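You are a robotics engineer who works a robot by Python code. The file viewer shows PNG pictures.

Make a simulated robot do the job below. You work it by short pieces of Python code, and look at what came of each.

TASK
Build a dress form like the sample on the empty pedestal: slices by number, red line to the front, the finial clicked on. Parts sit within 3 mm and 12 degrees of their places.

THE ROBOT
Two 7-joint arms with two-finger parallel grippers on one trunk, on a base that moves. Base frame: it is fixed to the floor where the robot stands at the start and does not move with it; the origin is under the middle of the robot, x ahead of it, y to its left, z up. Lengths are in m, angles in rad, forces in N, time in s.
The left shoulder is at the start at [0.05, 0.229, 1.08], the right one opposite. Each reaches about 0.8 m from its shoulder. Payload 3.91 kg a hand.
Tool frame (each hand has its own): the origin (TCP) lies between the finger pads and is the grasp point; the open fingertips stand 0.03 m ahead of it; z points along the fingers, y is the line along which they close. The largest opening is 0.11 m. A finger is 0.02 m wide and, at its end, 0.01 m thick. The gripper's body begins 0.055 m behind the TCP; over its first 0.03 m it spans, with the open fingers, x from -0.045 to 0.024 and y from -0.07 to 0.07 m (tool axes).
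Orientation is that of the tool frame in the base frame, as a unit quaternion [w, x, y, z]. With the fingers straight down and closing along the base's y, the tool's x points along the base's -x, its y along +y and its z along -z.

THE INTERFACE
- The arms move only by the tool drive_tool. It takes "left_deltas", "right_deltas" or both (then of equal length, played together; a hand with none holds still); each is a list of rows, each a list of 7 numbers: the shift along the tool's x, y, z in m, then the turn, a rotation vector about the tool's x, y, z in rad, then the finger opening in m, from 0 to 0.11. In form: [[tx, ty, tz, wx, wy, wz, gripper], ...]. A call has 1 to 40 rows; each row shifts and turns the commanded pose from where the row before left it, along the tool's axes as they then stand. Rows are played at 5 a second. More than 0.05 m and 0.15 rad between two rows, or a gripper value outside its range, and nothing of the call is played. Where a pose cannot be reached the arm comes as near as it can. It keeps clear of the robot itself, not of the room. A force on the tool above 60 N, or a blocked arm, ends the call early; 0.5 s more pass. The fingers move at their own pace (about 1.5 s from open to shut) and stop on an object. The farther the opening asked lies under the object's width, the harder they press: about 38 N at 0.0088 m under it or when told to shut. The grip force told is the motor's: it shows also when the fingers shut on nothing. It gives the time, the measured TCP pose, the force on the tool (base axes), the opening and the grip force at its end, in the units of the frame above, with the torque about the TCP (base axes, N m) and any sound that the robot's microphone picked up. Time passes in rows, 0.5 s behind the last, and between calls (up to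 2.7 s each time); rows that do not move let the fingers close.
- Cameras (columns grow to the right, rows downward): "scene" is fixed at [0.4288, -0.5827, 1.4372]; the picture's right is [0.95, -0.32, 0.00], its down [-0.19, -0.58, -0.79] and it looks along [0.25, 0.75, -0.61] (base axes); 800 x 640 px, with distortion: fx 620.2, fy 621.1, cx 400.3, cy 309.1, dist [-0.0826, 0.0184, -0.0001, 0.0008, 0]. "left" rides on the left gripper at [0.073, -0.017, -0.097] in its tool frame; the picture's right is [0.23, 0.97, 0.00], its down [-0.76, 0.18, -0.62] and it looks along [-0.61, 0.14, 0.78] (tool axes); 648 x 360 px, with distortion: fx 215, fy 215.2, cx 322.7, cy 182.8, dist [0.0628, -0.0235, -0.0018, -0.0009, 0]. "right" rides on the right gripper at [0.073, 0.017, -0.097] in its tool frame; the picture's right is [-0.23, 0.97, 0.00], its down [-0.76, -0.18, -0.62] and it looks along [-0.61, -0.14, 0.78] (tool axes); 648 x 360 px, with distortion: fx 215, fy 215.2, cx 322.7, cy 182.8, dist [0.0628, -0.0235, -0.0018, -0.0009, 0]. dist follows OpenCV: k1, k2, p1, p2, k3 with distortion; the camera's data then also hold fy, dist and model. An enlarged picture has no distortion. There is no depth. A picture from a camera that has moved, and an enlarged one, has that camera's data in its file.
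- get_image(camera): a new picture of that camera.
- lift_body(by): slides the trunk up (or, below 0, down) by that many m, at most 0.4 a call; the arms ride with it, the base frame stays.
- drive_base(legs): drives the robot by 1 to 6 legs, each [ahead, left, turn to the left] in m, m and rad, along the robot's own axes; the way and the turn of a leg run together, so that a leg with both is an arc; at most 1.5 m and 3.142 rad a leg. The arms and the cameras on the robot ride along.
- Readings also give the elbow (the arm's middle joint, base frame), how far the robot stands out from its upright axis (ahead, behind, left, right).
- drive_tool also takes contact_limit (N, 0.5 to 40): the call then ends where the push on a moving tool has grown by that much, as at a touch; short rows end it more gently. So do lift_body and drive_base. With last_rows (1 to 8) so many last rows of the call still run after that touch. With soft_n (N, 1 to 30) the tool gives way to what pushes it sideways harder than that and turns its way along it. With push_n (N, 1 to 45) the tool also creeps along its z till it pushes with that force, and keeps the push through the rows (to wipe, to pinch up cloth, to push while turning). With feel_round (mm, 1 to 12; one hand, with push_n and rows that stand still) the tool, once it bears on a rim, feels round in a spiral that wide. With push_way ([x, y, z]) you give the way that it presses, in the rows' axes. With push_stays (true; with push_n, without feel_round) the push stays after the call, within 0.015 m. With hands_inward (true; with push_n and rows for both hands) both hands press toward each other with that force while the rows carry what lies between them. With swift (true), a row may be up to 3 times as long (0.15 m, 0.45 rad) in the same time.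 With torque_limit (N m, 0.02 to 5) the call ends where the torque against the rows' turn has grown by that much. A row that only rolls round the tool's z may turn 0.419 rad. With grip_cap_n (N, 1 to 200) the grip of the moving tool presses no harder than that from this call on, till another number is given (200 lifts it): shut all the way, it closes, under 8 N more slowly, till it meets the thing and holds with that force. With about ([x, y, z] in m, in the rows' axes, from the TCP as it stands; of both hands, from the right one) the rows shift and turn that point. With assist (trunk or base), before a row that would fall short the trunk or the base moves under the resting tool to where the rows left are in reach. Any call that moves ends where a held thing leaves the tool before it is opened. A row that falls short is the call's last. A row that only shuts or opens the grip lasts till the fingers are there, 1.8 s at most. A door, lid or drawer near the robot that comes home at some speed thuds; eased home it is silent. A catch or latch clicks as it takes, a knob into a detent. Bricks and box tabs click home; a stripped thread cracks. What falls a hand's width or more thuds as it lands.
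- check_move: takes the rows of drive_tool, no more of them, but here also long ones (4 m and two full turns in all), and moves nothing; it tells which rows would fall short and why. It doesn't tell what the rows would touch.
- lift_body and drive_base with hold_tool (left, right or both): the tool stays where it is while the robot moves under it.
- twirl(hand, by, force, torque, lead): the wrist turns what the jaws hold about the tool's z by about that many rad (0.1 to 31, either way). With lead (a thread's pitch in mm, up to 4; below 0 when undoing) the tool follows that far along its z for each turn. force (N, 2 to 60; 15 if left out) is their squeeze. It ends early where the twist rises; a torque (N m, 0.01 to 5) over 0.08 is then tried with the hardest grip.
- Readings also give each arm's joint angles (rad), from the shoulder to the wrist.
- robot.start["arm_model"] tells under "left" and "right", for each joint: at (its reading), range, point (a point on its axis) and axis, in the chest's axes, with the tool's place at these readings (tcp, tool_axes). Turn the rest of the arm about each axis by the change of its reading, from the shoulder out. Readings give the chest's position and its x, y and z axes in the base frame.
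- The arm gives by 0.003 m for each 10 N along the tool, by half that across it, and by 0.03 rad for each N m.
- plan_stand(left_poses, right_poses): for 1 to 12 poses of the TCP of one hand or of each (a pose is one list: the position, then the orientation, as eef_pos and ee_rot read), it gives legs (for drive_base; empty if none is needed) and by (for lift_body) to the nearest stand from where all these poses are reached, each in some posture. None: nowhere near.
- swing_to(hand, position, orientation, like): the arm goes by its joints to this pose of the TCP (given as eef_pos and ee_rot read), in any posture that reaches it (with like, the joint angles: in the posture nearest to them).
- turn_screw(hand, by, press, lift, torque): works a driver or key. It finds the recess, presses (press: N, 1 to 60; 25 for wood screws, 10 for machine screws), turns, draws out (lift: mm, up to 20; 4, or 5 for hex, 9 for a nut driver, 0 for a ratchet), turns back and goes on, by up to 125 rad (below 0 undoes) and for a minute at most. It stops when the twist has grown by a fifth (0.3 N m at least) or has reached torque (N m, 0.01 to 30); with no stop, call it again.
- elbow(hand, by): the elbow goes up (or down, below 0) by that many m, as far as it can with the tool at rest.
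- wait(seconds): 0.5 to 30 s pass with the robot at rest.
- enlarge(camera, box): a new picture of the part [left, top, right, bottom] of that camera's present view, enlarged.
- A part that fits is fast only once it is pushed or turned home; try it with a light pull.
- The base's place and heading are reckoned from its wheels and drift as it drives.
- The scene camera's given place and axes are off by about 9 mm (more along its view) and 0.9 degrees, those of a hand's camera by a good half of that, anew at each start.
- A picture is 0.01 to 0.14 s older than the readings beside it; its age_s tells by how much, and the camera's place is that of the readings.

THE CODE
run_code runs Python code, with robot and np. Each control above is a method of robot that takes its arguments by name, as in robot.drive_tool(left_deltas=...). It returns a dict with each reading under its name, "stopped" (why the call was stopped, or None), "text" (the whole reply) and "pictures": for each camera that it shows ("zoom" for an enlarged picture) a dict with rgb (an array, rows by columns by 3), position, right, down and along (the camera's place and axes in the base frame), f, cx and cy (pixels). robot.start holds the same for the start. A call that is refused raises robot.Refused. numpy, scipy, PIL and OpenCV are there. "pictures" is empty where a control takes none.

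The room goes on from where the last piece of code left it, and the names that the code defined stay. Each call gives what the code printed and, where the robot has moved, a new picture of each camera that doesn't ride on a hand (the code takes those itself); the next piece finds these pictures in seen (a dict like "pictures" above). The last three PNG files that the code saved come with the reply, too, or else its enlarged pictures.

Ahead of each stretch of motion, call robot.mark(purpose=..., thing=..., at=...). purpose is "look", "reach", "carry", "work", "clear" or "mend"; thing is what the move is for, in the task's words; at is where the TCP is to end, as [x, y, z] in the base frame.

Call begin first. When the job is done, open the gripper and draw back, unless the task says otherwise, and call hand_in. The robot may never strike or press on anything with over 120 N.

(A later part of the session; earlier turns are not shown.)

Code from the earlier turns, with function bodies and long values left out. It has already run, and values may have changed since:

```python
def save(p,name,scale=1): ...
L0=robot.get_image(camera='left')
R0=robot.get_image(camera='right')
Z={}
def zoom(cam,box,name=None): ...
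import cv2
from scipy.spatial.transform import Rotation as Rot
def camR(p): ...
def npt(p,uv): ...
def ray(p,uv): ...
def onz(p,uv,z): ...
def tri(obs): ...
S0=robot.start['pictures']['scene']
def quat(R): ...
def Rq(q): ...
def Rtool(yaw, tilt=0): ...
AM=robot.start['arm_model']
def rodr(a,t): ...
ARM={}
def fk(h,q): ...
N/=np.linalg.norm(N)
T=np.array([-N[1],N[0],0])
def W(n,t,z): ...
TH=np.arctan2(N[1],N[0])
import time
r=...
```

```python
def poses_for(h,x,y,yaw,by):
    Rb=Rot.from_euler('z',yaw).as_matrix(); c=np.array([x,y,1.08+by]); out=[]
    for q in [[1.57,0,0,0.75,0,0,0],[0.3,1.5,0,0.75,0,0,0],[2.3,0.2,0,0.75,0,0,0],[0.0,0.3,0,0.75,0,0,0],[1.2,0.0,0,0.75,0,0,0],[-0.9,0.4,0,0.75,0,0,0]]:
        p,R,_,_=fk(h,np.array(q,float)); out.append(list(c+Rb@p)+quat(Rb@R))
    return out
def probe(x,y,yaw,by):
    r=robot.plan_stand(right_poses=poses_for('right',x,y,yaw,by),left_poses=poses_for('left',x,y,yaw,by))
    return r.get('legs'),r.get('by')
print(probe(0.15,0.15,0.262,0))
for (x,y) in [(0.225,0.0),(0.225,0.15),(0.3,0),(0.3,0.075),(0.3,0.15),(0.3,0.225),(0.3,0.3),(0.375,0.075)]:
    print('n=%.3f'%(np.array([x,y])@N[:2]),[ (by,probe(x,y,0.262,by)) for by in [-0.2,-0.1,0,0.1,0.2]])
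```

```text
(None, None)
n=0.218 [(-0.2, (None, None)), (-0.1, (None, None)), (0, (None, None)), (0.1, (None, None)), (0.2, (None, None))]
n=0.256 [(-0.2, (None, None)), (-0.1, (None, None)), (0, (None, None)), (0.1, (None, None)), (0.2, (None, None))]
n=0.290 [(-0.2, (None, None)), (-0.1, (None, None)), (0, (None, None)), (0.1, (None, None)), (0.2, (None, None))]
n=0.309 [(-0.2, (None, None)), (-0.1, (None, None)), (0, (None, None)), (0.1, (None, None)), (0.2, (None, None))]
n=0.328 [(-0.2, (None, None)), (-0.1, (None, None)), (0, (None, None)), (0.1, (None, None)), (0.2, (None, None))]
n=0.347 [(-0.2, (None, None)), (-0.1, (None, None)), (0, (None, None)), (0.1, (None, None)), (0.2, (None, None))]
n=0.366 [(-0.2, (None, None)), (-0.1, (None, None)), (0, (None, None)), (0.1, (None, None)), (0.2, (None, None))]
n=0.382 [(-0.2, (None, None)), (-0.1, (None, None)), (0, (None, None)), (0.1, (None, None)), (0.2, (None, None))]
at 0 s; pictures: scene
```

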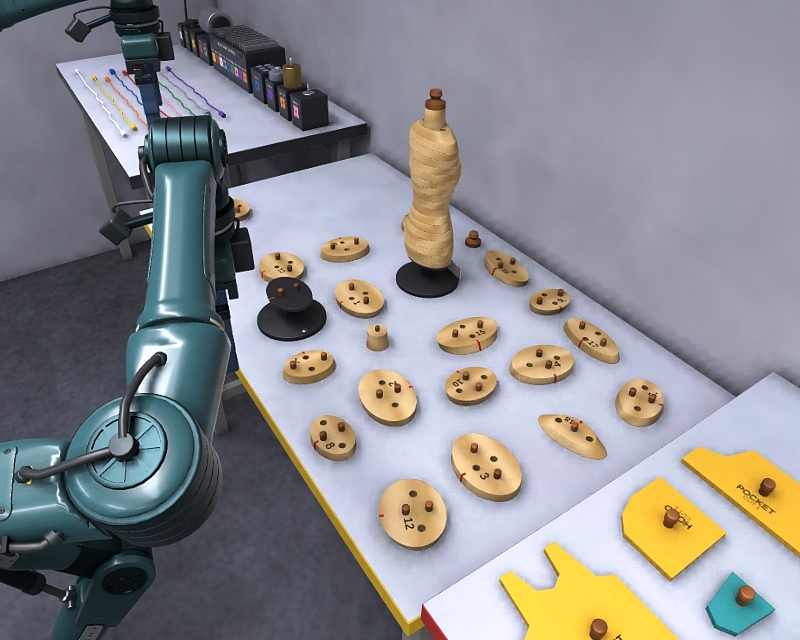

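```python
def poses_for(h,x,y,yaw,by,e=1.0,qs=None):
    Rb=Rot.from_euler('z',yaw).as_matrix(); c=np.array([x,y,1.08+by]); out=[]
    for q in qs or [[1.57-e/2,0.1,0,e,0,0,0],[2.2,0.3,0,e,0,0,0],[0.5,1.3,0,e,0,0,0]]:
        p,R,_,_=fk(h,np.array(q,float)); out.append(list(c+Rb@p)+quat(Rb@R))
    return out
def probe(x,y,yaw,by,e=1.0):
    r=robot.plan_stand(right_poses=poses_for('right',x,y,yaw,by,e),left_poses=poses_for('left',x,y,yaw,by,e))
    return r.get('legs'),r.get('by')
for e in [0.75,0.9,1.05,1.2]: print(e,probe(0.15,0.15,0.262,0,e))
for (x,y) in [(0.225,0.0),(0.225,0.15),(0.3,0),(0.3,0.075),(0.3,0.15),(0.3,0.225),(0.3,0.3),(0.375,0.075)]:
    print('n=%.3f'%(np.array([x,y])@N[:2]),x,y)
    for by in [-0.2,-0.1,0,0.1,0.2]: print('    ',by,probe(x,y,0.262,by,0.9))
```

```text
0.75 ([[0.225, 0.15, 0.0], [0.0, 0.0, 0.262]], 0.0)
0.9 ([[0.225, 0.15, 0.0], [0.0, 0.0, 0.262]], 0.1)
1.05 ([[0.225, 0.15, 0.0], [0.0, 0.0, 0.262]], 0.1)
1.2 ([[0.225, 0.15, 0.0], [0.0, 0.0, 0.262]], 0.1)
n=0.218 0.225 0.0
     -0.2 ([[0.3, 0.0, 0.0], [0.0, 0.0, 0.262]], -0.1)
     -0.1 ([[0.3, 0.0, 0.0], [0.0, 0.0, 0.262]], 0.0)
     0 ([[0.3, 0.0, 0.0], [0.0, 0.0, 0.262]], 0.1)
     0.1 ([[0.3, 0.0, 0.0], [0.0, 0.0, 0.262]], 0.2)
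     0.2 ([[0.3, 0.0, 0.0], [0.0, 0.0, 0.262]], 0.2)
n=0.256 0.225 0.15
     -0.2 ([[0.3, 0.15, 0.0], [0.0, 0.0, 0.262]], -0.1)
     -0.1 ([[0.3, 0.15, 0.0], [0.0, 0.0, 0.262]], -0.1)
     0 ([[0.225, 0.15, 0.0], [0.0, 0.0, 0.262]], 0.1)
     0.1 ([[0.225, 0.15, 0.0], [0.0, 0.0, 0.262]], 0.2)
     0.2 ([[0.225, 0.15, 0.0], [0.0, 0.0, 0.262]], 0.2)
n=0.290 0.3 0
     -0.2 ([[0.3, 0.0, 0.0], [0.0, 0.0, 0.262]], -0.1)
     -0.1 ([[0.3, 0.0, 0.0], [0.0, 0.0, 0.262]], 0.0)
     0 ([[0.3, 0.0, 0.0], [0.0, 0.0, 0.262]], 0.1)
     0.1 ([[0.3, 0.0, 0.0], [0.0, 0.0, 0.262]], 0.2)
     0.2 ([[0.3, 0.0, 0.0], [0.0, 0.0, 0.262]], 0.2)
n=0.309 0.3 0.075
     -0.2 ([[0.3, 0.075, 0.0], [0.0, 0.0, 0.262]], -0.1)
     -0.1 ([[0.3, 0.075, 0.0], [0.0, 0.0, 0.262]], -0.1)
     0 (None, None)
     0.1 (None, None)
     0.2 (None, None)
n=0.328 0.3 0.15
     -0.2 ([[0.3, 0.15, 0.0], [0.0, 0.0, 0.262]], -0.1)
     -0.1 ([[0.3, 0.15, 0.0], [0.0, 0.0, 0.262]], -0.1)
     0 (None, None)
     0.1 (None, None)
     0.2 (None, None)
n=0.347 0.3 0.225
     -0.2 (None, None)
     -0.1 (None, None)
     0 (None, None)
     0.1 (None, None)
     0.2 (None, None)
n=0.366 0.3 0.3
     -0.2 (None, None)
     -0.1 (None, None)
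     0 (None, None)
     0.1 (None, None)
     0.2 (None, None)
n=0.382 0.375 0.075
     -0.2 (None, None)
     -0.1 (None, None)
     0 (None, None)
     0.1 (None, None)
     0.2 (None, None)
at 0 s; pictures: scene
```

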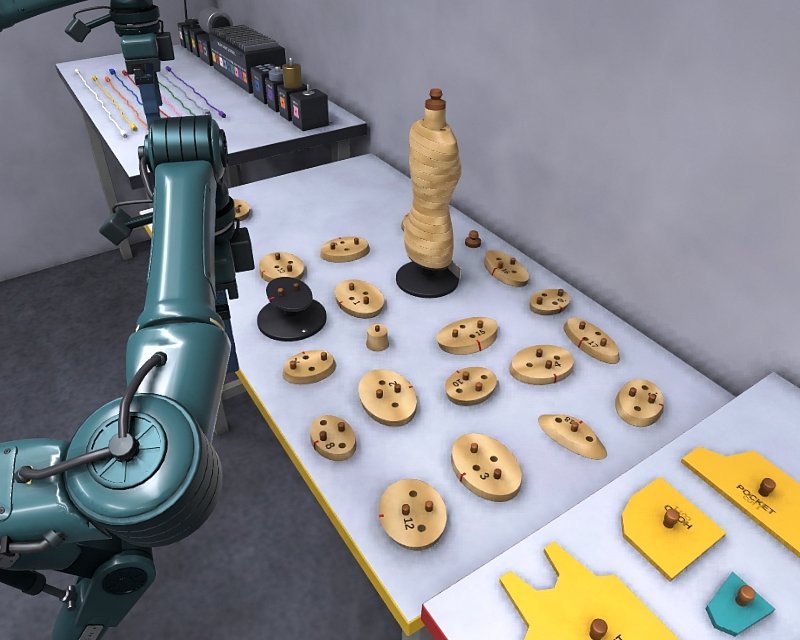

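```python
Z['g']=zoom('scene',[400,320,540,424],'a.png')
Z['n']=zoom('scene',[340,305,420,365],'b.png')
Z['l3']=zoom('left',[280,190,380,250],'c.png')
raw={13:('b',[(210,218),(271,198)],(150,240)),1:('b',[(542,358),(604,335)],(495,375)),5:('b',[(501,111),(521,141)],(490,92)),
16:('c',[(210,174),(265,219)],(200,208)),9:('c',[(413,331),(374,302)],(435,346)),17:('c',[(524,460),(570,440)],(512,464)),15:('c',[(116,449),(80,414)],(135,466)),4:('c',[(321,553),(420,527)],(412,588)),
7:('d',[(162,120),(188,171)],(153,100)),2:('d',[(499,231),(556,329)],(626,250)),8:('d',[(239,409),(322,510)],(208,494)),3:('e',[(507,243),(580,205)],(455,270)),12:('e',[(243,352),(278,498)],(110,446)),6:('f',[(637,254),(605,346)],(710,330)),18:('f',[(257,393),(392,476)],(354,402))}
for k in sorted(raw):
    z,h,r=raw[k]; H=onz(Z[z],h,0.757); r=onz(Z[z],r,0.757)[0]; c=H.mean(0); d=r-c
    print(k,c,'spacing %.4f'%np.linalg.norm(H[0]-H[1]),'front %.1f'%np.degrees(np.arctan2(d[1],d[0])),'rdist %.4f'%np.linalg.norm(d),'holes dir %.1f'%np.degrees(np.arctan2(*(H[0]-H[1])[[1,0]])))
```

```text
1 [0.6489 0.3233 0.757 ] spacing 0.0301 front -165.8 rdist 0.0373 holes dir -165.4
2 [0.625  0.0646 0.757 ] spacing 0.0519 front 4.0 rdist 0.0375 holes dir 94.9
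3 [ 0.71   -0.1051  0.757 ] spacing 0.0298 front -167.3 rdist 0.0357 holes dir -167.3
4 [0.8866 0.054  0.757 ] spacing 0.0513 front -86.9 rdist 0.0340 holes dir -178.5
5 [0.6678 0.5029 0.757 ] spacing 0.0292 front 93.2 rdist 0.0333 holes dir 94.5
6 [ 0.9903 -0.0693  0.757 ] spacing 0.0515 front -48.0 rdist 0.0301 holes dir 42.2
7 [0.5228 0.1712 0.757 ] spacing 0.0306 front 95.6 rdist 0.0275 holes dir 96.4
8 [0.5244 0.0123 0.757 ] spacing 0.0525 front -164.1 rdist 0.0262 holes dir 107.3
9 [0.9815 0.2026 0.757 ] spacing 0.0294 front -75.6 rdist 0.0301 holes dir -77.1
12 [ 0.5966 -0.1465  0.757 ] spacing 0.0520 front 171.5 rdist 0.0461 holes dir 82.1
13 [0.5345 0.4731 0.757 ] spacing 0.0300 front -163.0 rdist 0.0447 holes dir -165.2
15 [0.7997 0.1648 0.757 ] spacing 0.0305 front -77.6 rdist 0.0300 holes dir -78.8
16 [0.955  0.3299 0.757 ] spacing 0.0515 front -170.2 rdist 0.0251 holes dir 99.9
17 [0.9977 0.0841 0.757 ] spacing 0.0296 front -170.1 rdist 0.0218 holes dir -168.3
18 [ 0.8578 -0.0908  0.757 ] spacing 0.0518 front 27.8 rdist 0.0195 holes dir 117.1
at 0 s; pictures: a.png, b.png, c.png
```

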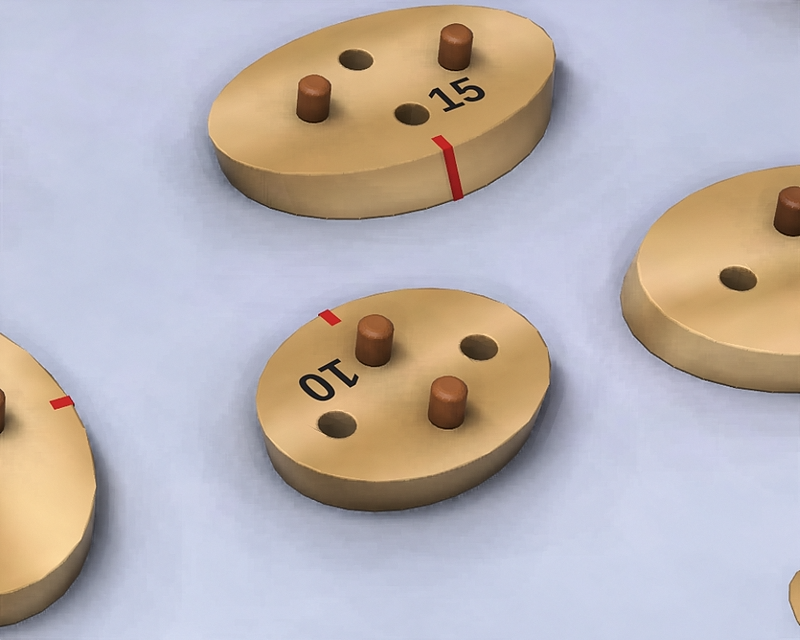

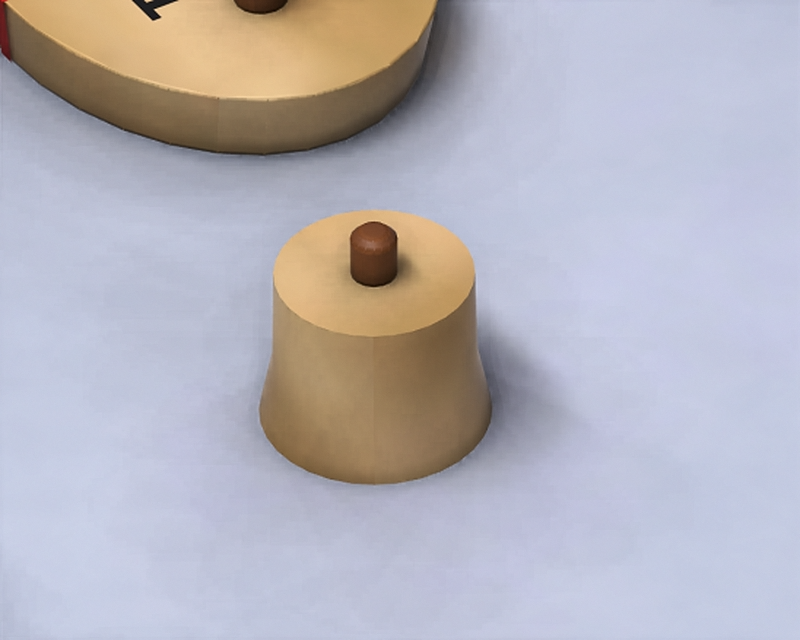

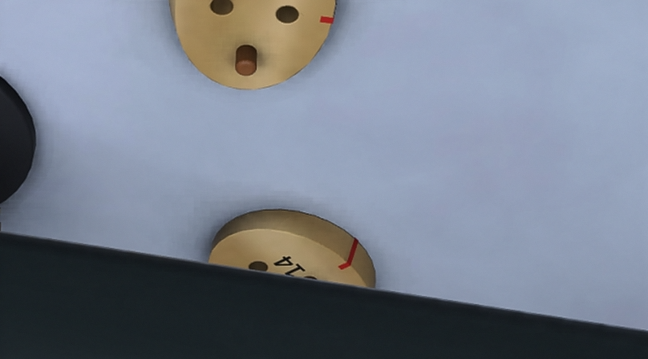

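```python
from scipy import ndimage as ndi
from scipy.spatial import ConvexHull
def proj(p,X):
    X=np.atleast_2d(X); c=(X-p['position'])@camR(p); x=c[:,0]/c[:,2]; y=c[:,1]/c[:,2]
    if p.get('dist') is not None:
        k1,k2,p1,p2,k3=p['dist']; r2=x*x+y*y; f=1+k1*r2+k2*r2**2+k3*r2**3
        x,y=x*f+2*p1*x*y+p2*(r2+2*x*x), y*f+p1*(r2+2*y*y)+2*p2*x*y
    return np.c_[p['f']*x+p['cx'],p.get('fy',p['f'])*y+p['cy']]
ANG=np.linspace(0,2*np.pi,48,endpoint=False)
def circ(c,r,R=np.eye(3)): return np.array(c)+ (np.c_[np.cos(ANG),np.sin(ANG),0*ANG]*r)@R.T
GEO=dict(rh=0.006,rp=0.0052,hp=0.014,fl=0.002)
def resample(P,n=64):
    P=np.vstack([P,P[:1]]); s=np.r_[0,np.cumsum(np.linalg.norm(np.diff(P,axis=0),axis=1))]; u=np.linspace(0,s[-1],n,endpoint=False)
    return np.c_[np.interp(u,s,P[:,0]),np.interp(u,s,P[:,1])]
def outline(p,kind,c,R=np.eye(3),g=None):
    g=g or GEO; c=np.array(c,float)
    if kind=='hole': P=proj(p,circ(c,g['rh'],R))
    else:
        rings=[circ(c,g['rp'],R)]+[circ(c+R[:,2]*(g['hp']-g['fl']+g['fl']*np.sin(a)),g['rp']-g['fl']+g['fl']*np.cos(a),R) for a in [0,0.5,1.0,1.57]]
        P=proj(p,np.vstack(rings))
    return resample(P[ConvexHull(P).vertices])
def chan(p,kind):
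    key='_'+kind
    if key not in p:
        a=p['rgb'].astype(float)
        if kind=='hole': ch=-np.log(a[...,0]*0.6+a[...,1]*0.4+10)
        elif kind=='peg': ch=4*(a[...,0]-a[...,1])/(a[...,0]+a[...,1]+30)-0.6*np.log(a[...,1]+10)
        elif kind=='pegd': ch=(a[...,0]-a[...,2])/60
        p[key]=ndi.gaussian_filter(ch,1.0).astype(np.float32)
    return p[key]
def normals(P):
    t=np.roll(P,-1,0)-np.roll(P,1,0); n=np.c_[t[:,1],-t[:,0]]; n/=np.linalg.norm(n,axis=1,keepdims=True)
    if np.mean(np.sum(n*(P-P.mean(0)),1))<0: n=-n
    return n
def samp(ch,P): return ndi.map_coordinates(ch,[P[...,1],P[...,0]],order=1,mode='nearest')
def edges(ch,P,n,w):
    s=np.arange(-w,w+0.01,0.25); pr=samp(ch,P[:,None,:]+n[:,None,:]*s[None,:,None])
    g=-ndi.gaussian_filter1d(pr,3,axis=1,order=1,mode='nearest')*4
    i=g.argmax(1); return s[i],g[np.arange(len(P)),i],(i>0)&(i<len(s)-1)
def fit_feat(p,kind,c,R=np.eye(3),search=0.004,shift0=(0,0),g=None):
    k='hole' if kind=='hole' else 'peg'
    P=outline(p,k,c,R,g)+shift0; n=normals(P); ch=chan(p,kind)
    pxm=p['f']/((np.array(c)-p['position'])@p['along'])
    S=search*pxm; st=max(1,S/14); gx=np.arange(-S,S+1e-6,st); G=np.stack(np.meshgrid(gx,gx),-1).reshape(-1,2)
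    d=max(1.5,0.0008*pxm,st)
    sc=np.clip(samp(ch,G[:,None]+(P-d*n)[None])-samp(ch,G[:,None]+(P+d*n)[None]),-0.3,0.5).mean(1)
    sh=G[sc.argmax()].copy(); grow=0
    for w in [max(3,0.0013*pxm),max(2.5,0.0008*pxm),max(2,0.0005*pxm)]:
        e,gm,ok=edges(ch,P+sh+grow*n,n,w); wt=ok*np.clip(gm/np.maximum(np.median(gm),1e-6),0,1)
        A=np.c_[n,np.ones(len(n))]; w2=wt.copy()
        for it in range(6):
            x=np.linalg.lstsq(np.vstack([A*w2[:,None],[0,0,0.5]]),np.r_[e*w2,0],rcond=None)[0]; r=e-A@x
            w2=wt/np.sqrt(1+(r/max(0.4,0.00012*pxm))**2)
        sh+=x[:2]; grow+=x[2]
    inl=(np.abs(r)<max(1,0.0003*pxm))&(wt>0.3)
    ref=np.array(c)+(R[:,2]*(g or GEO)['hp']/2 if k=='peg' else 0)
    return dict(uv=proj(p,ref)[0]+sh+shift0,shift=sh+shift0,grow=grow/pxm,inl=inl.mean(),score=sc.max(),P=P+sh+grow*n,pxm=pxm,E=(P+sh+(grow+r[:,None])*n),ok=inl)
def Rz(a): return Rot.from_euler('z',a).as_matrix()
def feats(k):
    # slice frame: x to the front (red line), origin on the top face
    A=[np.array([0.015,0,0]),np.array([-0.015,0,0])]; B=[np.array([0,0.026,0]),np.array([0,-0.026,0])]
    if k==0: return [('pegd',a) for a in A]
    if k==18: return [('hole',b) for b in B]+[('peg',np.zeros(3))]
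    if k%2: return [('hole',a) for a in A]+[('peg',b) for b in B]
    return [('hole',b) for b in B]+[('peg',a) for a in A]
def draw(p,fs,name=None,crop=True,sc=1):
    im=np.ascontiguousarray(p['rgb'].copy())
    for f in fs: cv2.polylines(im,[(f['P']*16).astype(np.int32)],True,(0,255,0) if f['inl']>0.6 else (255,0,255),1,cv2.LINE_AA,4)
    if name: save(im,name,sc)
    return im
SL={}
raw[10]=('g',[(337,424),(478,347)],(329,317))
for k in sorted(raw):
    z,h,r=raw[k]; H=onz(Z[z],h,0.757); r=onz(Z[z],r,0.757)[0]; c=H.mean(0); d=r-c
    SL[k]=np.r_[c,np.arctan2(d[1],d[0])]
def zoom_at(cam,pic,X,half):
    uv=proj(pic,X)[0]; a=0.8 if cam=='scene' else 360/648
    return zoom(cam,[float(uv[0]-half),float(uv[1]-half*a),float(uv[0]+half),float(uv[1]+half*a)])
SZ={};SF={};tiles=[]
for k in sorted(SL):
    p=zoom_at('scene',S0,SL[k][:3],66); SZ[k]=p
    fs=[fit_feat(p,kind,SL[k][:3]+Rz(SL[k][3])@o,search=0.003) for kind,o in feats(k)]; SF[k]=fs
    print(k,p['f'],[(round(f['grow']*1e3,2),round(f['inl'],2),np.round(f['shift']/f['pxm']*1e3,1).tolist()) for f in fs])
    tiles.append(draw(p,fs)[170:450,230:570])
save(np.vstack([np.hstack(tiles[i*4:i*4+4]) for i in range(4)]),'a.png')
```

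```text
1 3745.1 [(np.float64(-0.61), np.float64(1.0), [0.2, -0.2]), (np.float64(-0.64), np.float64(1.0), [-0.1, -0.1]), (np.float64(-0.34), np.float64(0.7), [0.7, -0.3]), (np.float64(-0.32), np.float64(0.7), [-0.4, 0.0])]
2 3737.7 [(np.float64(-0.65), np.float64(1.0), [-0.3, 0.2]), (np.float64(-0.66), np.float64(1.0), [0.5, 0.1]), (np.float64(-0.3), np.float64(0.73), [0.2, 0.1]), (np.float64(-0.56), np.float64(0.73), [0.2, 0.5])]
3 3674.1 [(np.float64(-0.71), np.float64(1.0), [0.2, -0.1]), (np.float64(-0.71), np.float64(1.0), [0.1, 0.1]), (np.float64(-0.82), np.float64(0.62), [0.2, 0.6]), (np.float64(-0.77), np.float64(0.7), [-0.0, 0.6])]
4 3696.2 [(np.float64(-0.67), np.float64(1.0), [0.3, 0.5]), (np.float64(-0.68), np.float64(1.0), [0.1, -0.7]), (np.float64(-0.93), np.float64(0.62), [-0.2, 0.6]), (np.float64(-0.34), np.float64(0.69), [0.5, -0.1])]
5 3735.2 [(np.float64(-0.59), np.float64(1.0), [-0.1, 0.0]), (np.float64(-0.58), np.float64(1.0), [0.2, -0.1]), (np.float64(-0.36), np.float64(0.7), [0.1, -0.1]), (np.float64(-0.3), np.float64(0.81), [0.0, 0.2])]
6 3593.0 [(np.float64(-0.68), np.float64(1.0), [-0.4, 0.4]), (np.float64(-0.69), np.float64(1.0), [-0.1, -0.1]), (np.float64(-0.33), np.float64(0.78), [-0.2, 0.2]), (np.float64(-0.97), np.float64(0.58), [-0.3, 0.8])]
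7 3720.5 [(np.float64(-0.64), np.float64(1.0), [-0.0, 0.0]), (np.float64(-0.63), np.float64(1.0), [0.5, -0.1]), (np.float64(-0.85), np.float64(0.75), [0.1, 0.7]), (np.float64(-0.31), np.float64(0.8), [0.3, -0.0])]
8 3698.0 [(np.float64(-0.66), np.float64(1.0), [0.6, -0.2]), (np.float64(-0.63), np.float64(1.0), [-0.5, 0.1]), (np.float64(-0.82), np.float64(0.73), [0.0, 0.8]), (np.float64(-0.82), np.float64(0.75), [-0.2, 0.6])]
9 3703.5 [(np.float64(-0.66), np.float64(1.0), [-0.2, 0.2]), (np.float64(-0.65), np.float64(1.0), [0.8, -0.1]), (np.float64(-1.01), np.float64(0.58), [0.8, 1.7]), (np.float64(-0.36), np.float64(0.69), [-0.2, -0.8])]
10 3731.5 [(np.float64(-0.67), np.float64(1.0), [0.1, -0.0]), (np.float64(-0.68), np.float64(1.0), [-0.2, 0.3]), (np.float64(-0.32), np.float64(0.7), [-0.0, 0.2]), (np.float64(-0.83), np.float64(0.75), [-0.2, 0.7])]
12 3653.3 [(np.float64(-0.73), np.float64(1.0), [0.3, 0.1]), (np.float64(-0.71), np.float64(1.0), [-0.3, 0.1]), (np.float64(-0.69), np.float64(0.77), [-0.1, 0.6]), (np.float64(-0.62), np.float64(0.91), [-0.0, 0.5])]
13 3708.3 [(np.float64(-0.56), np.float64(1.0), [0.1, -0.1]), (np.float64(-0.57), np.float64(1.0), [0.1, 0.1]), (np.float64(-0.32), np.float64(0.7), [0.7, 1.5]), (np.float64(-0.32), np.float64(0.86), [-0.0, 0.1])]
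15 3740.2 [(np.float64(-0.64), np.float64(1.0), [-0.1, 0.3]), (np.float64(-0.65), np.float64(1.0), [0.4, 0.1]), (np.float64(-0.91), np.float64(0.75), [0.2, 1.5]), (np.float64(-0.34), np.float64(0.7), [-0.0, -0.4])]
16 3723.0 [(np.float64(-0.62), np.float64(1.0), [0.0, -0.0]), (np.float64(-0.63), np.float64(1.0), [0.3, 0.1]), (np.float64(-0.36), np.float64(0.72), [0.1, 1.4]), (np.float64(-0.35), np.float64(0.7), [0.1, 0.3])]
17 3667.5 [(np.float64(-0.68), np.float64(0.92), [0.6, 0.1]), (np.float64(-0.69), np.float64(1.0), [-0.2, 0.1]), (np.float64(-0.38), np.float64(0.7), [0.5, 1.1]), (np.float64(-0.35), np.float64(0.69), [-0.2, 0.4])]
18 3653.3 [(np.float64(-0.7), np.float64(1.0), [0.1, -0.1]), (np.float64(-0.7), np.float64(1.0), [-0.2, 0.2]), (np.float64(-0.84), np.float64(0.64), [-0.2, 0.7])]
at 0 s; pictures: a.png
```

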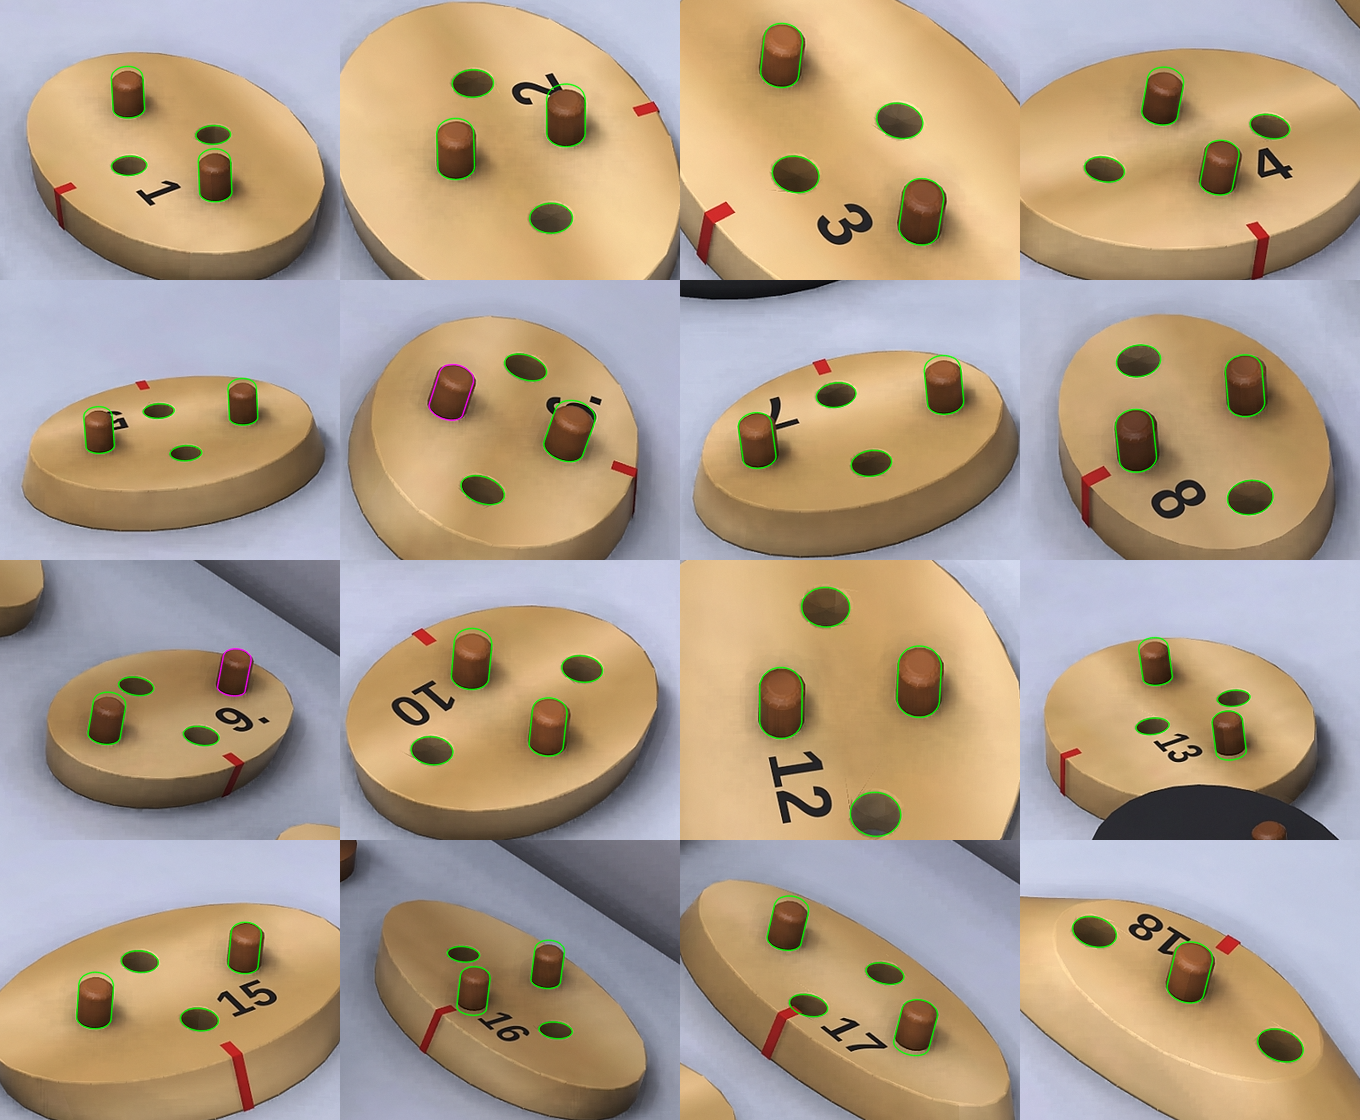

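```python
GEO.update(rh=0.0054,rp=0.0049,hp=0.0122,fl=0.002)
def fit_slice(p,k,pose,search=0.008,dyaws=(0,),R0=None):
    """pose: x,y,z,yaw. joint coarse search over all features, then each by itself"""
    best=None
    for dy in dyaws:
        R=Rz(pose[3]+dy) if R0 is None else R0@Rz(dy); F=feats(k); pxm=p['f']/((pose[:3]-p['position'])@p['along'])
        S=search*pxm; st=max(1,0.0007*pxm); gx=np.arange(-S,S+1e-6,st); G=np.stack(np.meshgrid(gx,gx),-1).reshape(-1,2); sc=0
        for kind,o in F:
            P=outline(p,'hole' if kind=='hole' else 'peg',pose[:3]+R@o,R)[::3]; n=normals(P); ch=chan(p,kind); d=max(1.5,0.0013*pxm)
            sc=sc+np.clip(samp(ch,G[:,None]+(P-d*n)[None])-samp(ch,G[:,None]+(P+d*n)[None]),-0.3,0.5).mean(1)
        if best is None or sc.max()>best[0]: best=(sc.max(),R,G[sc.argmax()])
    _,R,sh=best; fs=[]
    for j,(kind,o) in enumerate(feats(k)):
        f=fit_feat(p,kind,pose[:3]+R@o,R,search=0.002,shift0=sh); f.update(k=k,j=j,kind=kind)
        h,w=p['rgb'].shape[:2]
        f['good']=bool(f['inl']>0.6 and abs(f['grow'])<0.0007 and f['score']>0.25 and f['P'].min()>0 and f['P'][:,0].max()<w and f['P'][:,1].max()<h)
        fs.append(f)
    return fs
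def draw(p,fs,name=None,sc=1):
    im=np.ascontiguousarray(p['rgb'].copy())
    for f in fs: cv2.polylines(im,[(f['P']*16).astype(np.int32)],True,(0,255,0) if f.get('good',True) else (255,0,255),1,cv2.LINE_AA,4)
    if name: save(im,name,sc)
    return im
def rep(fs): return ' '.join('%s[g%.2f i%.2f s%.2f]'%('+' if f.get('good') else '-',f['grow']*1e3,f['inl'],f['score']) for f in fs)
for k in sorted(SL):
    SF[k]=fit_slice(SZ[k],k,SL[k],0.003); print(k,rep(SF[k]))
# pedestal
c=onz(Z['b'],[(227,341),(297,318)],0.803); print(c)
SL[0]=np.r_[c.mean(0),np.arctan2(*(c[0]-c[1])[[1,0]])]
SZ[0]=zoom_at('scene',S0,SL[0][:3],66); SF[0]=fit_slice(SZ[0],0,SL[0],0.005); print(rep(SF[0])); draw(SZ[0],SF[0],'a.png')
H=onz(Z['l1'],[(470,101),(463,126),(478,78)],0.757); c=H[:2].mean(0); d=H[2]-c; SL[11]=np.r_[c,np.arctan2(d[1],d[0])]; print(SL[11],np.degrees(SL[11][3]))
pR=R0['pictures']['right']; pL=L0['pictures']['left']
Z['14']=zoom_at('right',pR,np.array([0.8631,0.5815,0.756]),54); save(Z['14'],'b.png',2); print(Z['14']['f'])
Z['fin']=zoom_at('scene',S0,np.array([0.9305,0.4375,0.756]),40); save(Z['fin'],'c.png')
```

```text
1 +[g-0.19 i1.00 s0.50] +[g-0.21 i1.00 s0.50] +[g-0.07 i1.00 s0.50] +[g-0.05 i1.00 s0.50]
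2 +[g-0.16 i1.00 s0.50] +[g-0.15 i1.00 s0.50] +[g-0.03 i0.92 s0.48] +[g-0.04 i1.00 s0.50]
3 +[g-0.17 i1.00 s0.50] +[g-0.18 i1.00 s0.50] +[g-0.04 i1.00 s0.50] +[g-0.03 i1.00 s0.50]
4 +[g-0.19 i1.00 s0.50] +[g-0.21 i1.00 s0.50] +[g-0.09 i1.00 s0.50] +[g-0.09 i1.00 s0.50]
5 +[g-0.21 i1.00 s0.50] +[g-0.20 i1.00 s0.50] +[g-0.05 i0.97 s0.48] +[g-0.04 i1.00 s0.50]
6 +[g-0.20 i1.00 s0.50] +[g-0.20 i1.00 s0.50] +[g0.01 i0.78 s0.48] +[g-0.10 i1.00 s0.50]
7 +[g-0.16 i1.00 s0.50] +[g-0.15 i1.00 s0.50] +[g-0.05 i0.92 s0.49] +[g-0.04 i1.00 s0.50]
8 +[g-0.13 i1.00 s0.50] +[g-0.13 i1.00 s0.50] +[g-0.04 i1.00 s0.50] +[g-0.05 i1.00 s0.50]
9 +[g-0.22 i1.00 s0.50] +[g-0.22 i1.00 s0.50] +[g-0.12 i1.00 s0.50] +[g-0.10 i1.00 s0.50]
10 +[g-0.18 i1.00 s0.50] +[g-0.18 i1.00 s0.50] +[g-0.05 i1.00 s0.50] +[g-0.05 i1.00 s0.50]
12 +[g-0.17 i1.00 s0.50] +[g-0.15 i1.00 s0.50] +[g-0.01 i1.00 s0.50] +[g-0.01 i1.00 s0.50]
13 +[g-0.19 i1.00 s0.50] +[g-0.17 i1.00 s0.50] +[g-0.04 i1.00 s0.50] +[g-0.04 i1.00 s0.50]
15 +[g-0.18 i1.00 s0.50] +[g-0.19 i1.00 s0.50] +[g-0.07 i1.00 s0.50] +[g-0.07 i1.00 s0.50]
16 +[g-0.22 i1.00 s0.50] +[g-0.24 i1.00 s0.50] +[g-0.08 i1.00 s0.50] +[g-0.10 i1.00 s0.50]
17 +[g-0.21 i0.91 s0.49] +[g-0.25 i1.00 s0.50] +[g-0.10 i1.00 s0.50] +[g-0.10 i1.00 s0.50]
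18 +[g-0.19 i1.00 s0.50] +[g-0.18 i1.00 s0.50] +[g-0.06 i0.98 s0.49]
[[0.5057 0.3086 0.803 ]
 [0.5348 0.3153 0.803 ]]
+[g-0.13 i1.00 s0.49] +[g-0.15 i1.00 s0.48]
[ 0.4687  0.7693  0.757  -2.8599] -163.860252065588
Traceback (most recent call last):
  File "code15", line 34, in <module>
    Z['14']=zoom_at('right',pR,np.array([0.8631,0.5815,0.756]),54); save(Z['14'],'b.png',2); print(Z['14']['f'])
            ~~~~~~~^^^^^^^^^^^^^^^^^^^^^^^^^^^^^^^^^^^^^^^^^^^^^^^
  File "code14", line 79, in zoom_at
    return zoom(cam,[float(uv[0]-half),float(uv[1]-half*a),float(uv[0]+half),float(uv[1]+half*a)])
  File "code2", line 4, in zoom
    r=robot.enlarge(camera=cam,box=box)
Refused: 663.752807449325 is not a number from 0 to 648
at 0 s; pictures: a.png
```

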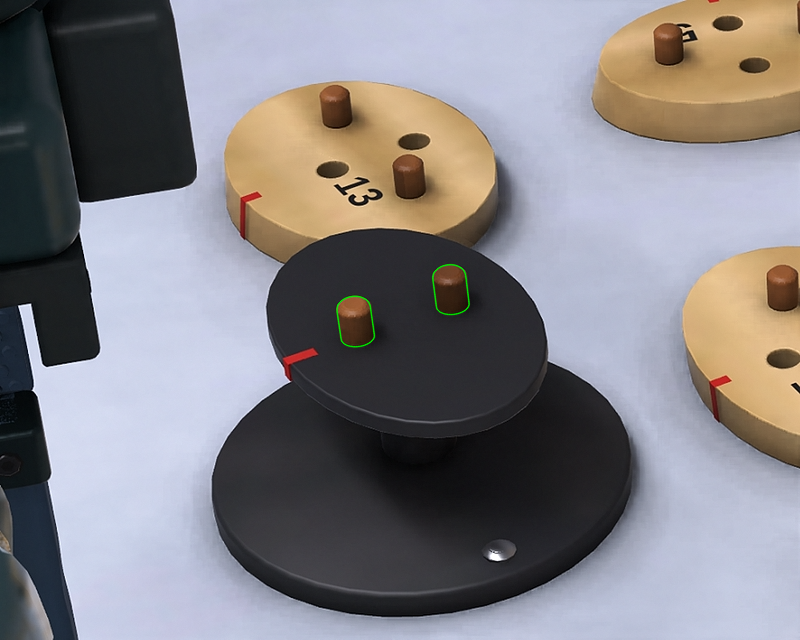

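```python
def zoom_at(cam,pic,X,half):
    uv=proj(pic,X)[0]; h,w=pic['rgb'].shape[:2]; a=h/w
    if (np.array(X)-pic['position'])@pic['along']<0.02 or not(0<uv[0]<w and 0<uv[1]<h): return None
    u=np.clip(uv[0],half,w-half); v=np.clip(uv[1],half*a,h-half*a)
    return zoom(cam,[float(max(0,u-half)),float(max(0,v-half*a)),float(min(w,u+half)),float(min(h,v+half*a))])
Z['14']=zoom_at('right',pR,np.array([0.8631,0.5815,0.756]),54); save(Z['14'],'b.png',2); print(Z['14']['f'])
Z['fin']=zoom_at('scene',S0,np.array([0.9305,0.4375,0.756]),40); save(Z['fin'],'c.png')
HF={'left':{},'right':{}}; tiles=[]
for cam,pic,ks in [('left',pL,[0,1,3,5,7,8,11,12,13]),('right',pR,[0,1,2,3,5,8,10,12,13])]:
    for k in ks:
        p=zoom_at(cam,pic,SL[k][:3],54)
        fs=fit_slice(p,k,SL[k],0.022); HF[cam][k]=(p,fs); print(cam,k,round(p['f']),rep(fs))
        tiles.append(cv2.resize(draw(p,fs),(432,240),interpolation=cv2.INTER_AREA))
save(np.vstack([np.hstack(tiles[i*3:i*3+3]) for i in range(6)]),'a.png')
```

```text
1255.9
left 0 1294 +[g-0.13 i1.00 s0.47] +[g-0.12 i1.00 s0.44]
left 1 1294 +[g-0.23 i1.00 s0.50] +[g-0.24 i1.00 s0.50] +[g-0.11 i1.00 s0.50] +[g-0.09 i1.00 s0.50]
left 3 1303 +[g-0.32 i1.00 s0.50] +[g-0.29 i1.00 s0.50] +[g-0.18 i1.00 s0.50] +[g-0.15 i1.00 s0.50]
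left 5 1292 +[g-0.22 i1.00 s0.50] +[g-0.19 i1.00 s0.50] +[g-0.05 i1.00 s0.50] +[g-0.08 i1.00 s0.50]
left 7 1303 +[g-0.24 i1.00 s0.50] +[g-0.23 i1.00 s0.50] +[g-0.12 i1.00 s0.50] -[g-0.29 i0.55 s0.30]
left 8 1309 +[g-0.25 i1.00 s0.50] +[g-0.25 i1.00 s0.50] +[g-0.15 i0.98 s0.49] +[g-0.18 i1.00 s0.50]
left 11 1296 +[g-0.09 i1.00 s0.50] +[g-0.09 i1.00 s0.50] +[g0.05 i1.00 s0.49] +[g0.03 i1.00 s0.50]
left 12 1260 +[g-0.28 i1.00 s0.50] +[g-0.29 i1.00 s0.50] +[g-0.20 i0.98 s0.50] +[g-0.18 i0.98 s0.50]
left 13 1296 +[g-0.17 i1.00 s0.50] +[g-0.17 i1.00 s0.50] +[g-0.04 i1.00 s0.50] +[g0.01 i1.00 s0.48]
right 0 1320 +[g-0.25 i1.00 s0.50] +[g-0.25 i1.00 s0.48]
right 1 1316 +[g-0.31 i1.00 s0.50] +[g-0.31 i1.00 s0.50] +[g-0.11 i1.00 s0.50] +[g-0.12 i1.00 s0.50]
right 2 1290 +[g-0.27 i1.00 s0.50] +[g-0.29 i1.00 s0.50] +[g-0.17 i0.97 s0.50] +[g-0.15 i0.94 s0.50]
right 3 1294 +[g-0.55 i0.61 s0.43] -[g-0.09 i0.72 s0.03] -[g0.28 i0.50 s-0.00] -[g0.03 i0.44 s0.20]
right 5 1263 +[g-0.31 i1.00 s0.50] +[g-0.33 i1.00 s0.50] +[g-0.12 i0.92 s0.48] +[g-0.12 i1.00 s0.50]
right 8 1296 +[g-0.32 i1.00 s0.50] +[g-0.32 i1.00 s0.50] +[g-0.17 i1.00 s0.50] +[g-0.17 i1.00 s0.50]
right 10 1294 -[g0.06 i0.72 s0.07] -[g-0.91 i0.69 s0.25] +[g-0.27 i1.00 s0.50] -[g0.34 i0.42 s0.01]
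right 12 1290 -[g0.25 i0.52 s0.13] +[g-0.52 i0.78 s0.42] -[g0.05 i0.39 s-0.00] -[g0.09 i0.64 s0.22]
right 13 1186 -[g-0.36 i0.62 s0.24] -[g-0.34 i0.94 s0.48] +[g-0.16 i1.00 s0.50] -[g-0.21 i0.47 s0.11]
at 0 s; pictures: b.png, c.png, a.png
```

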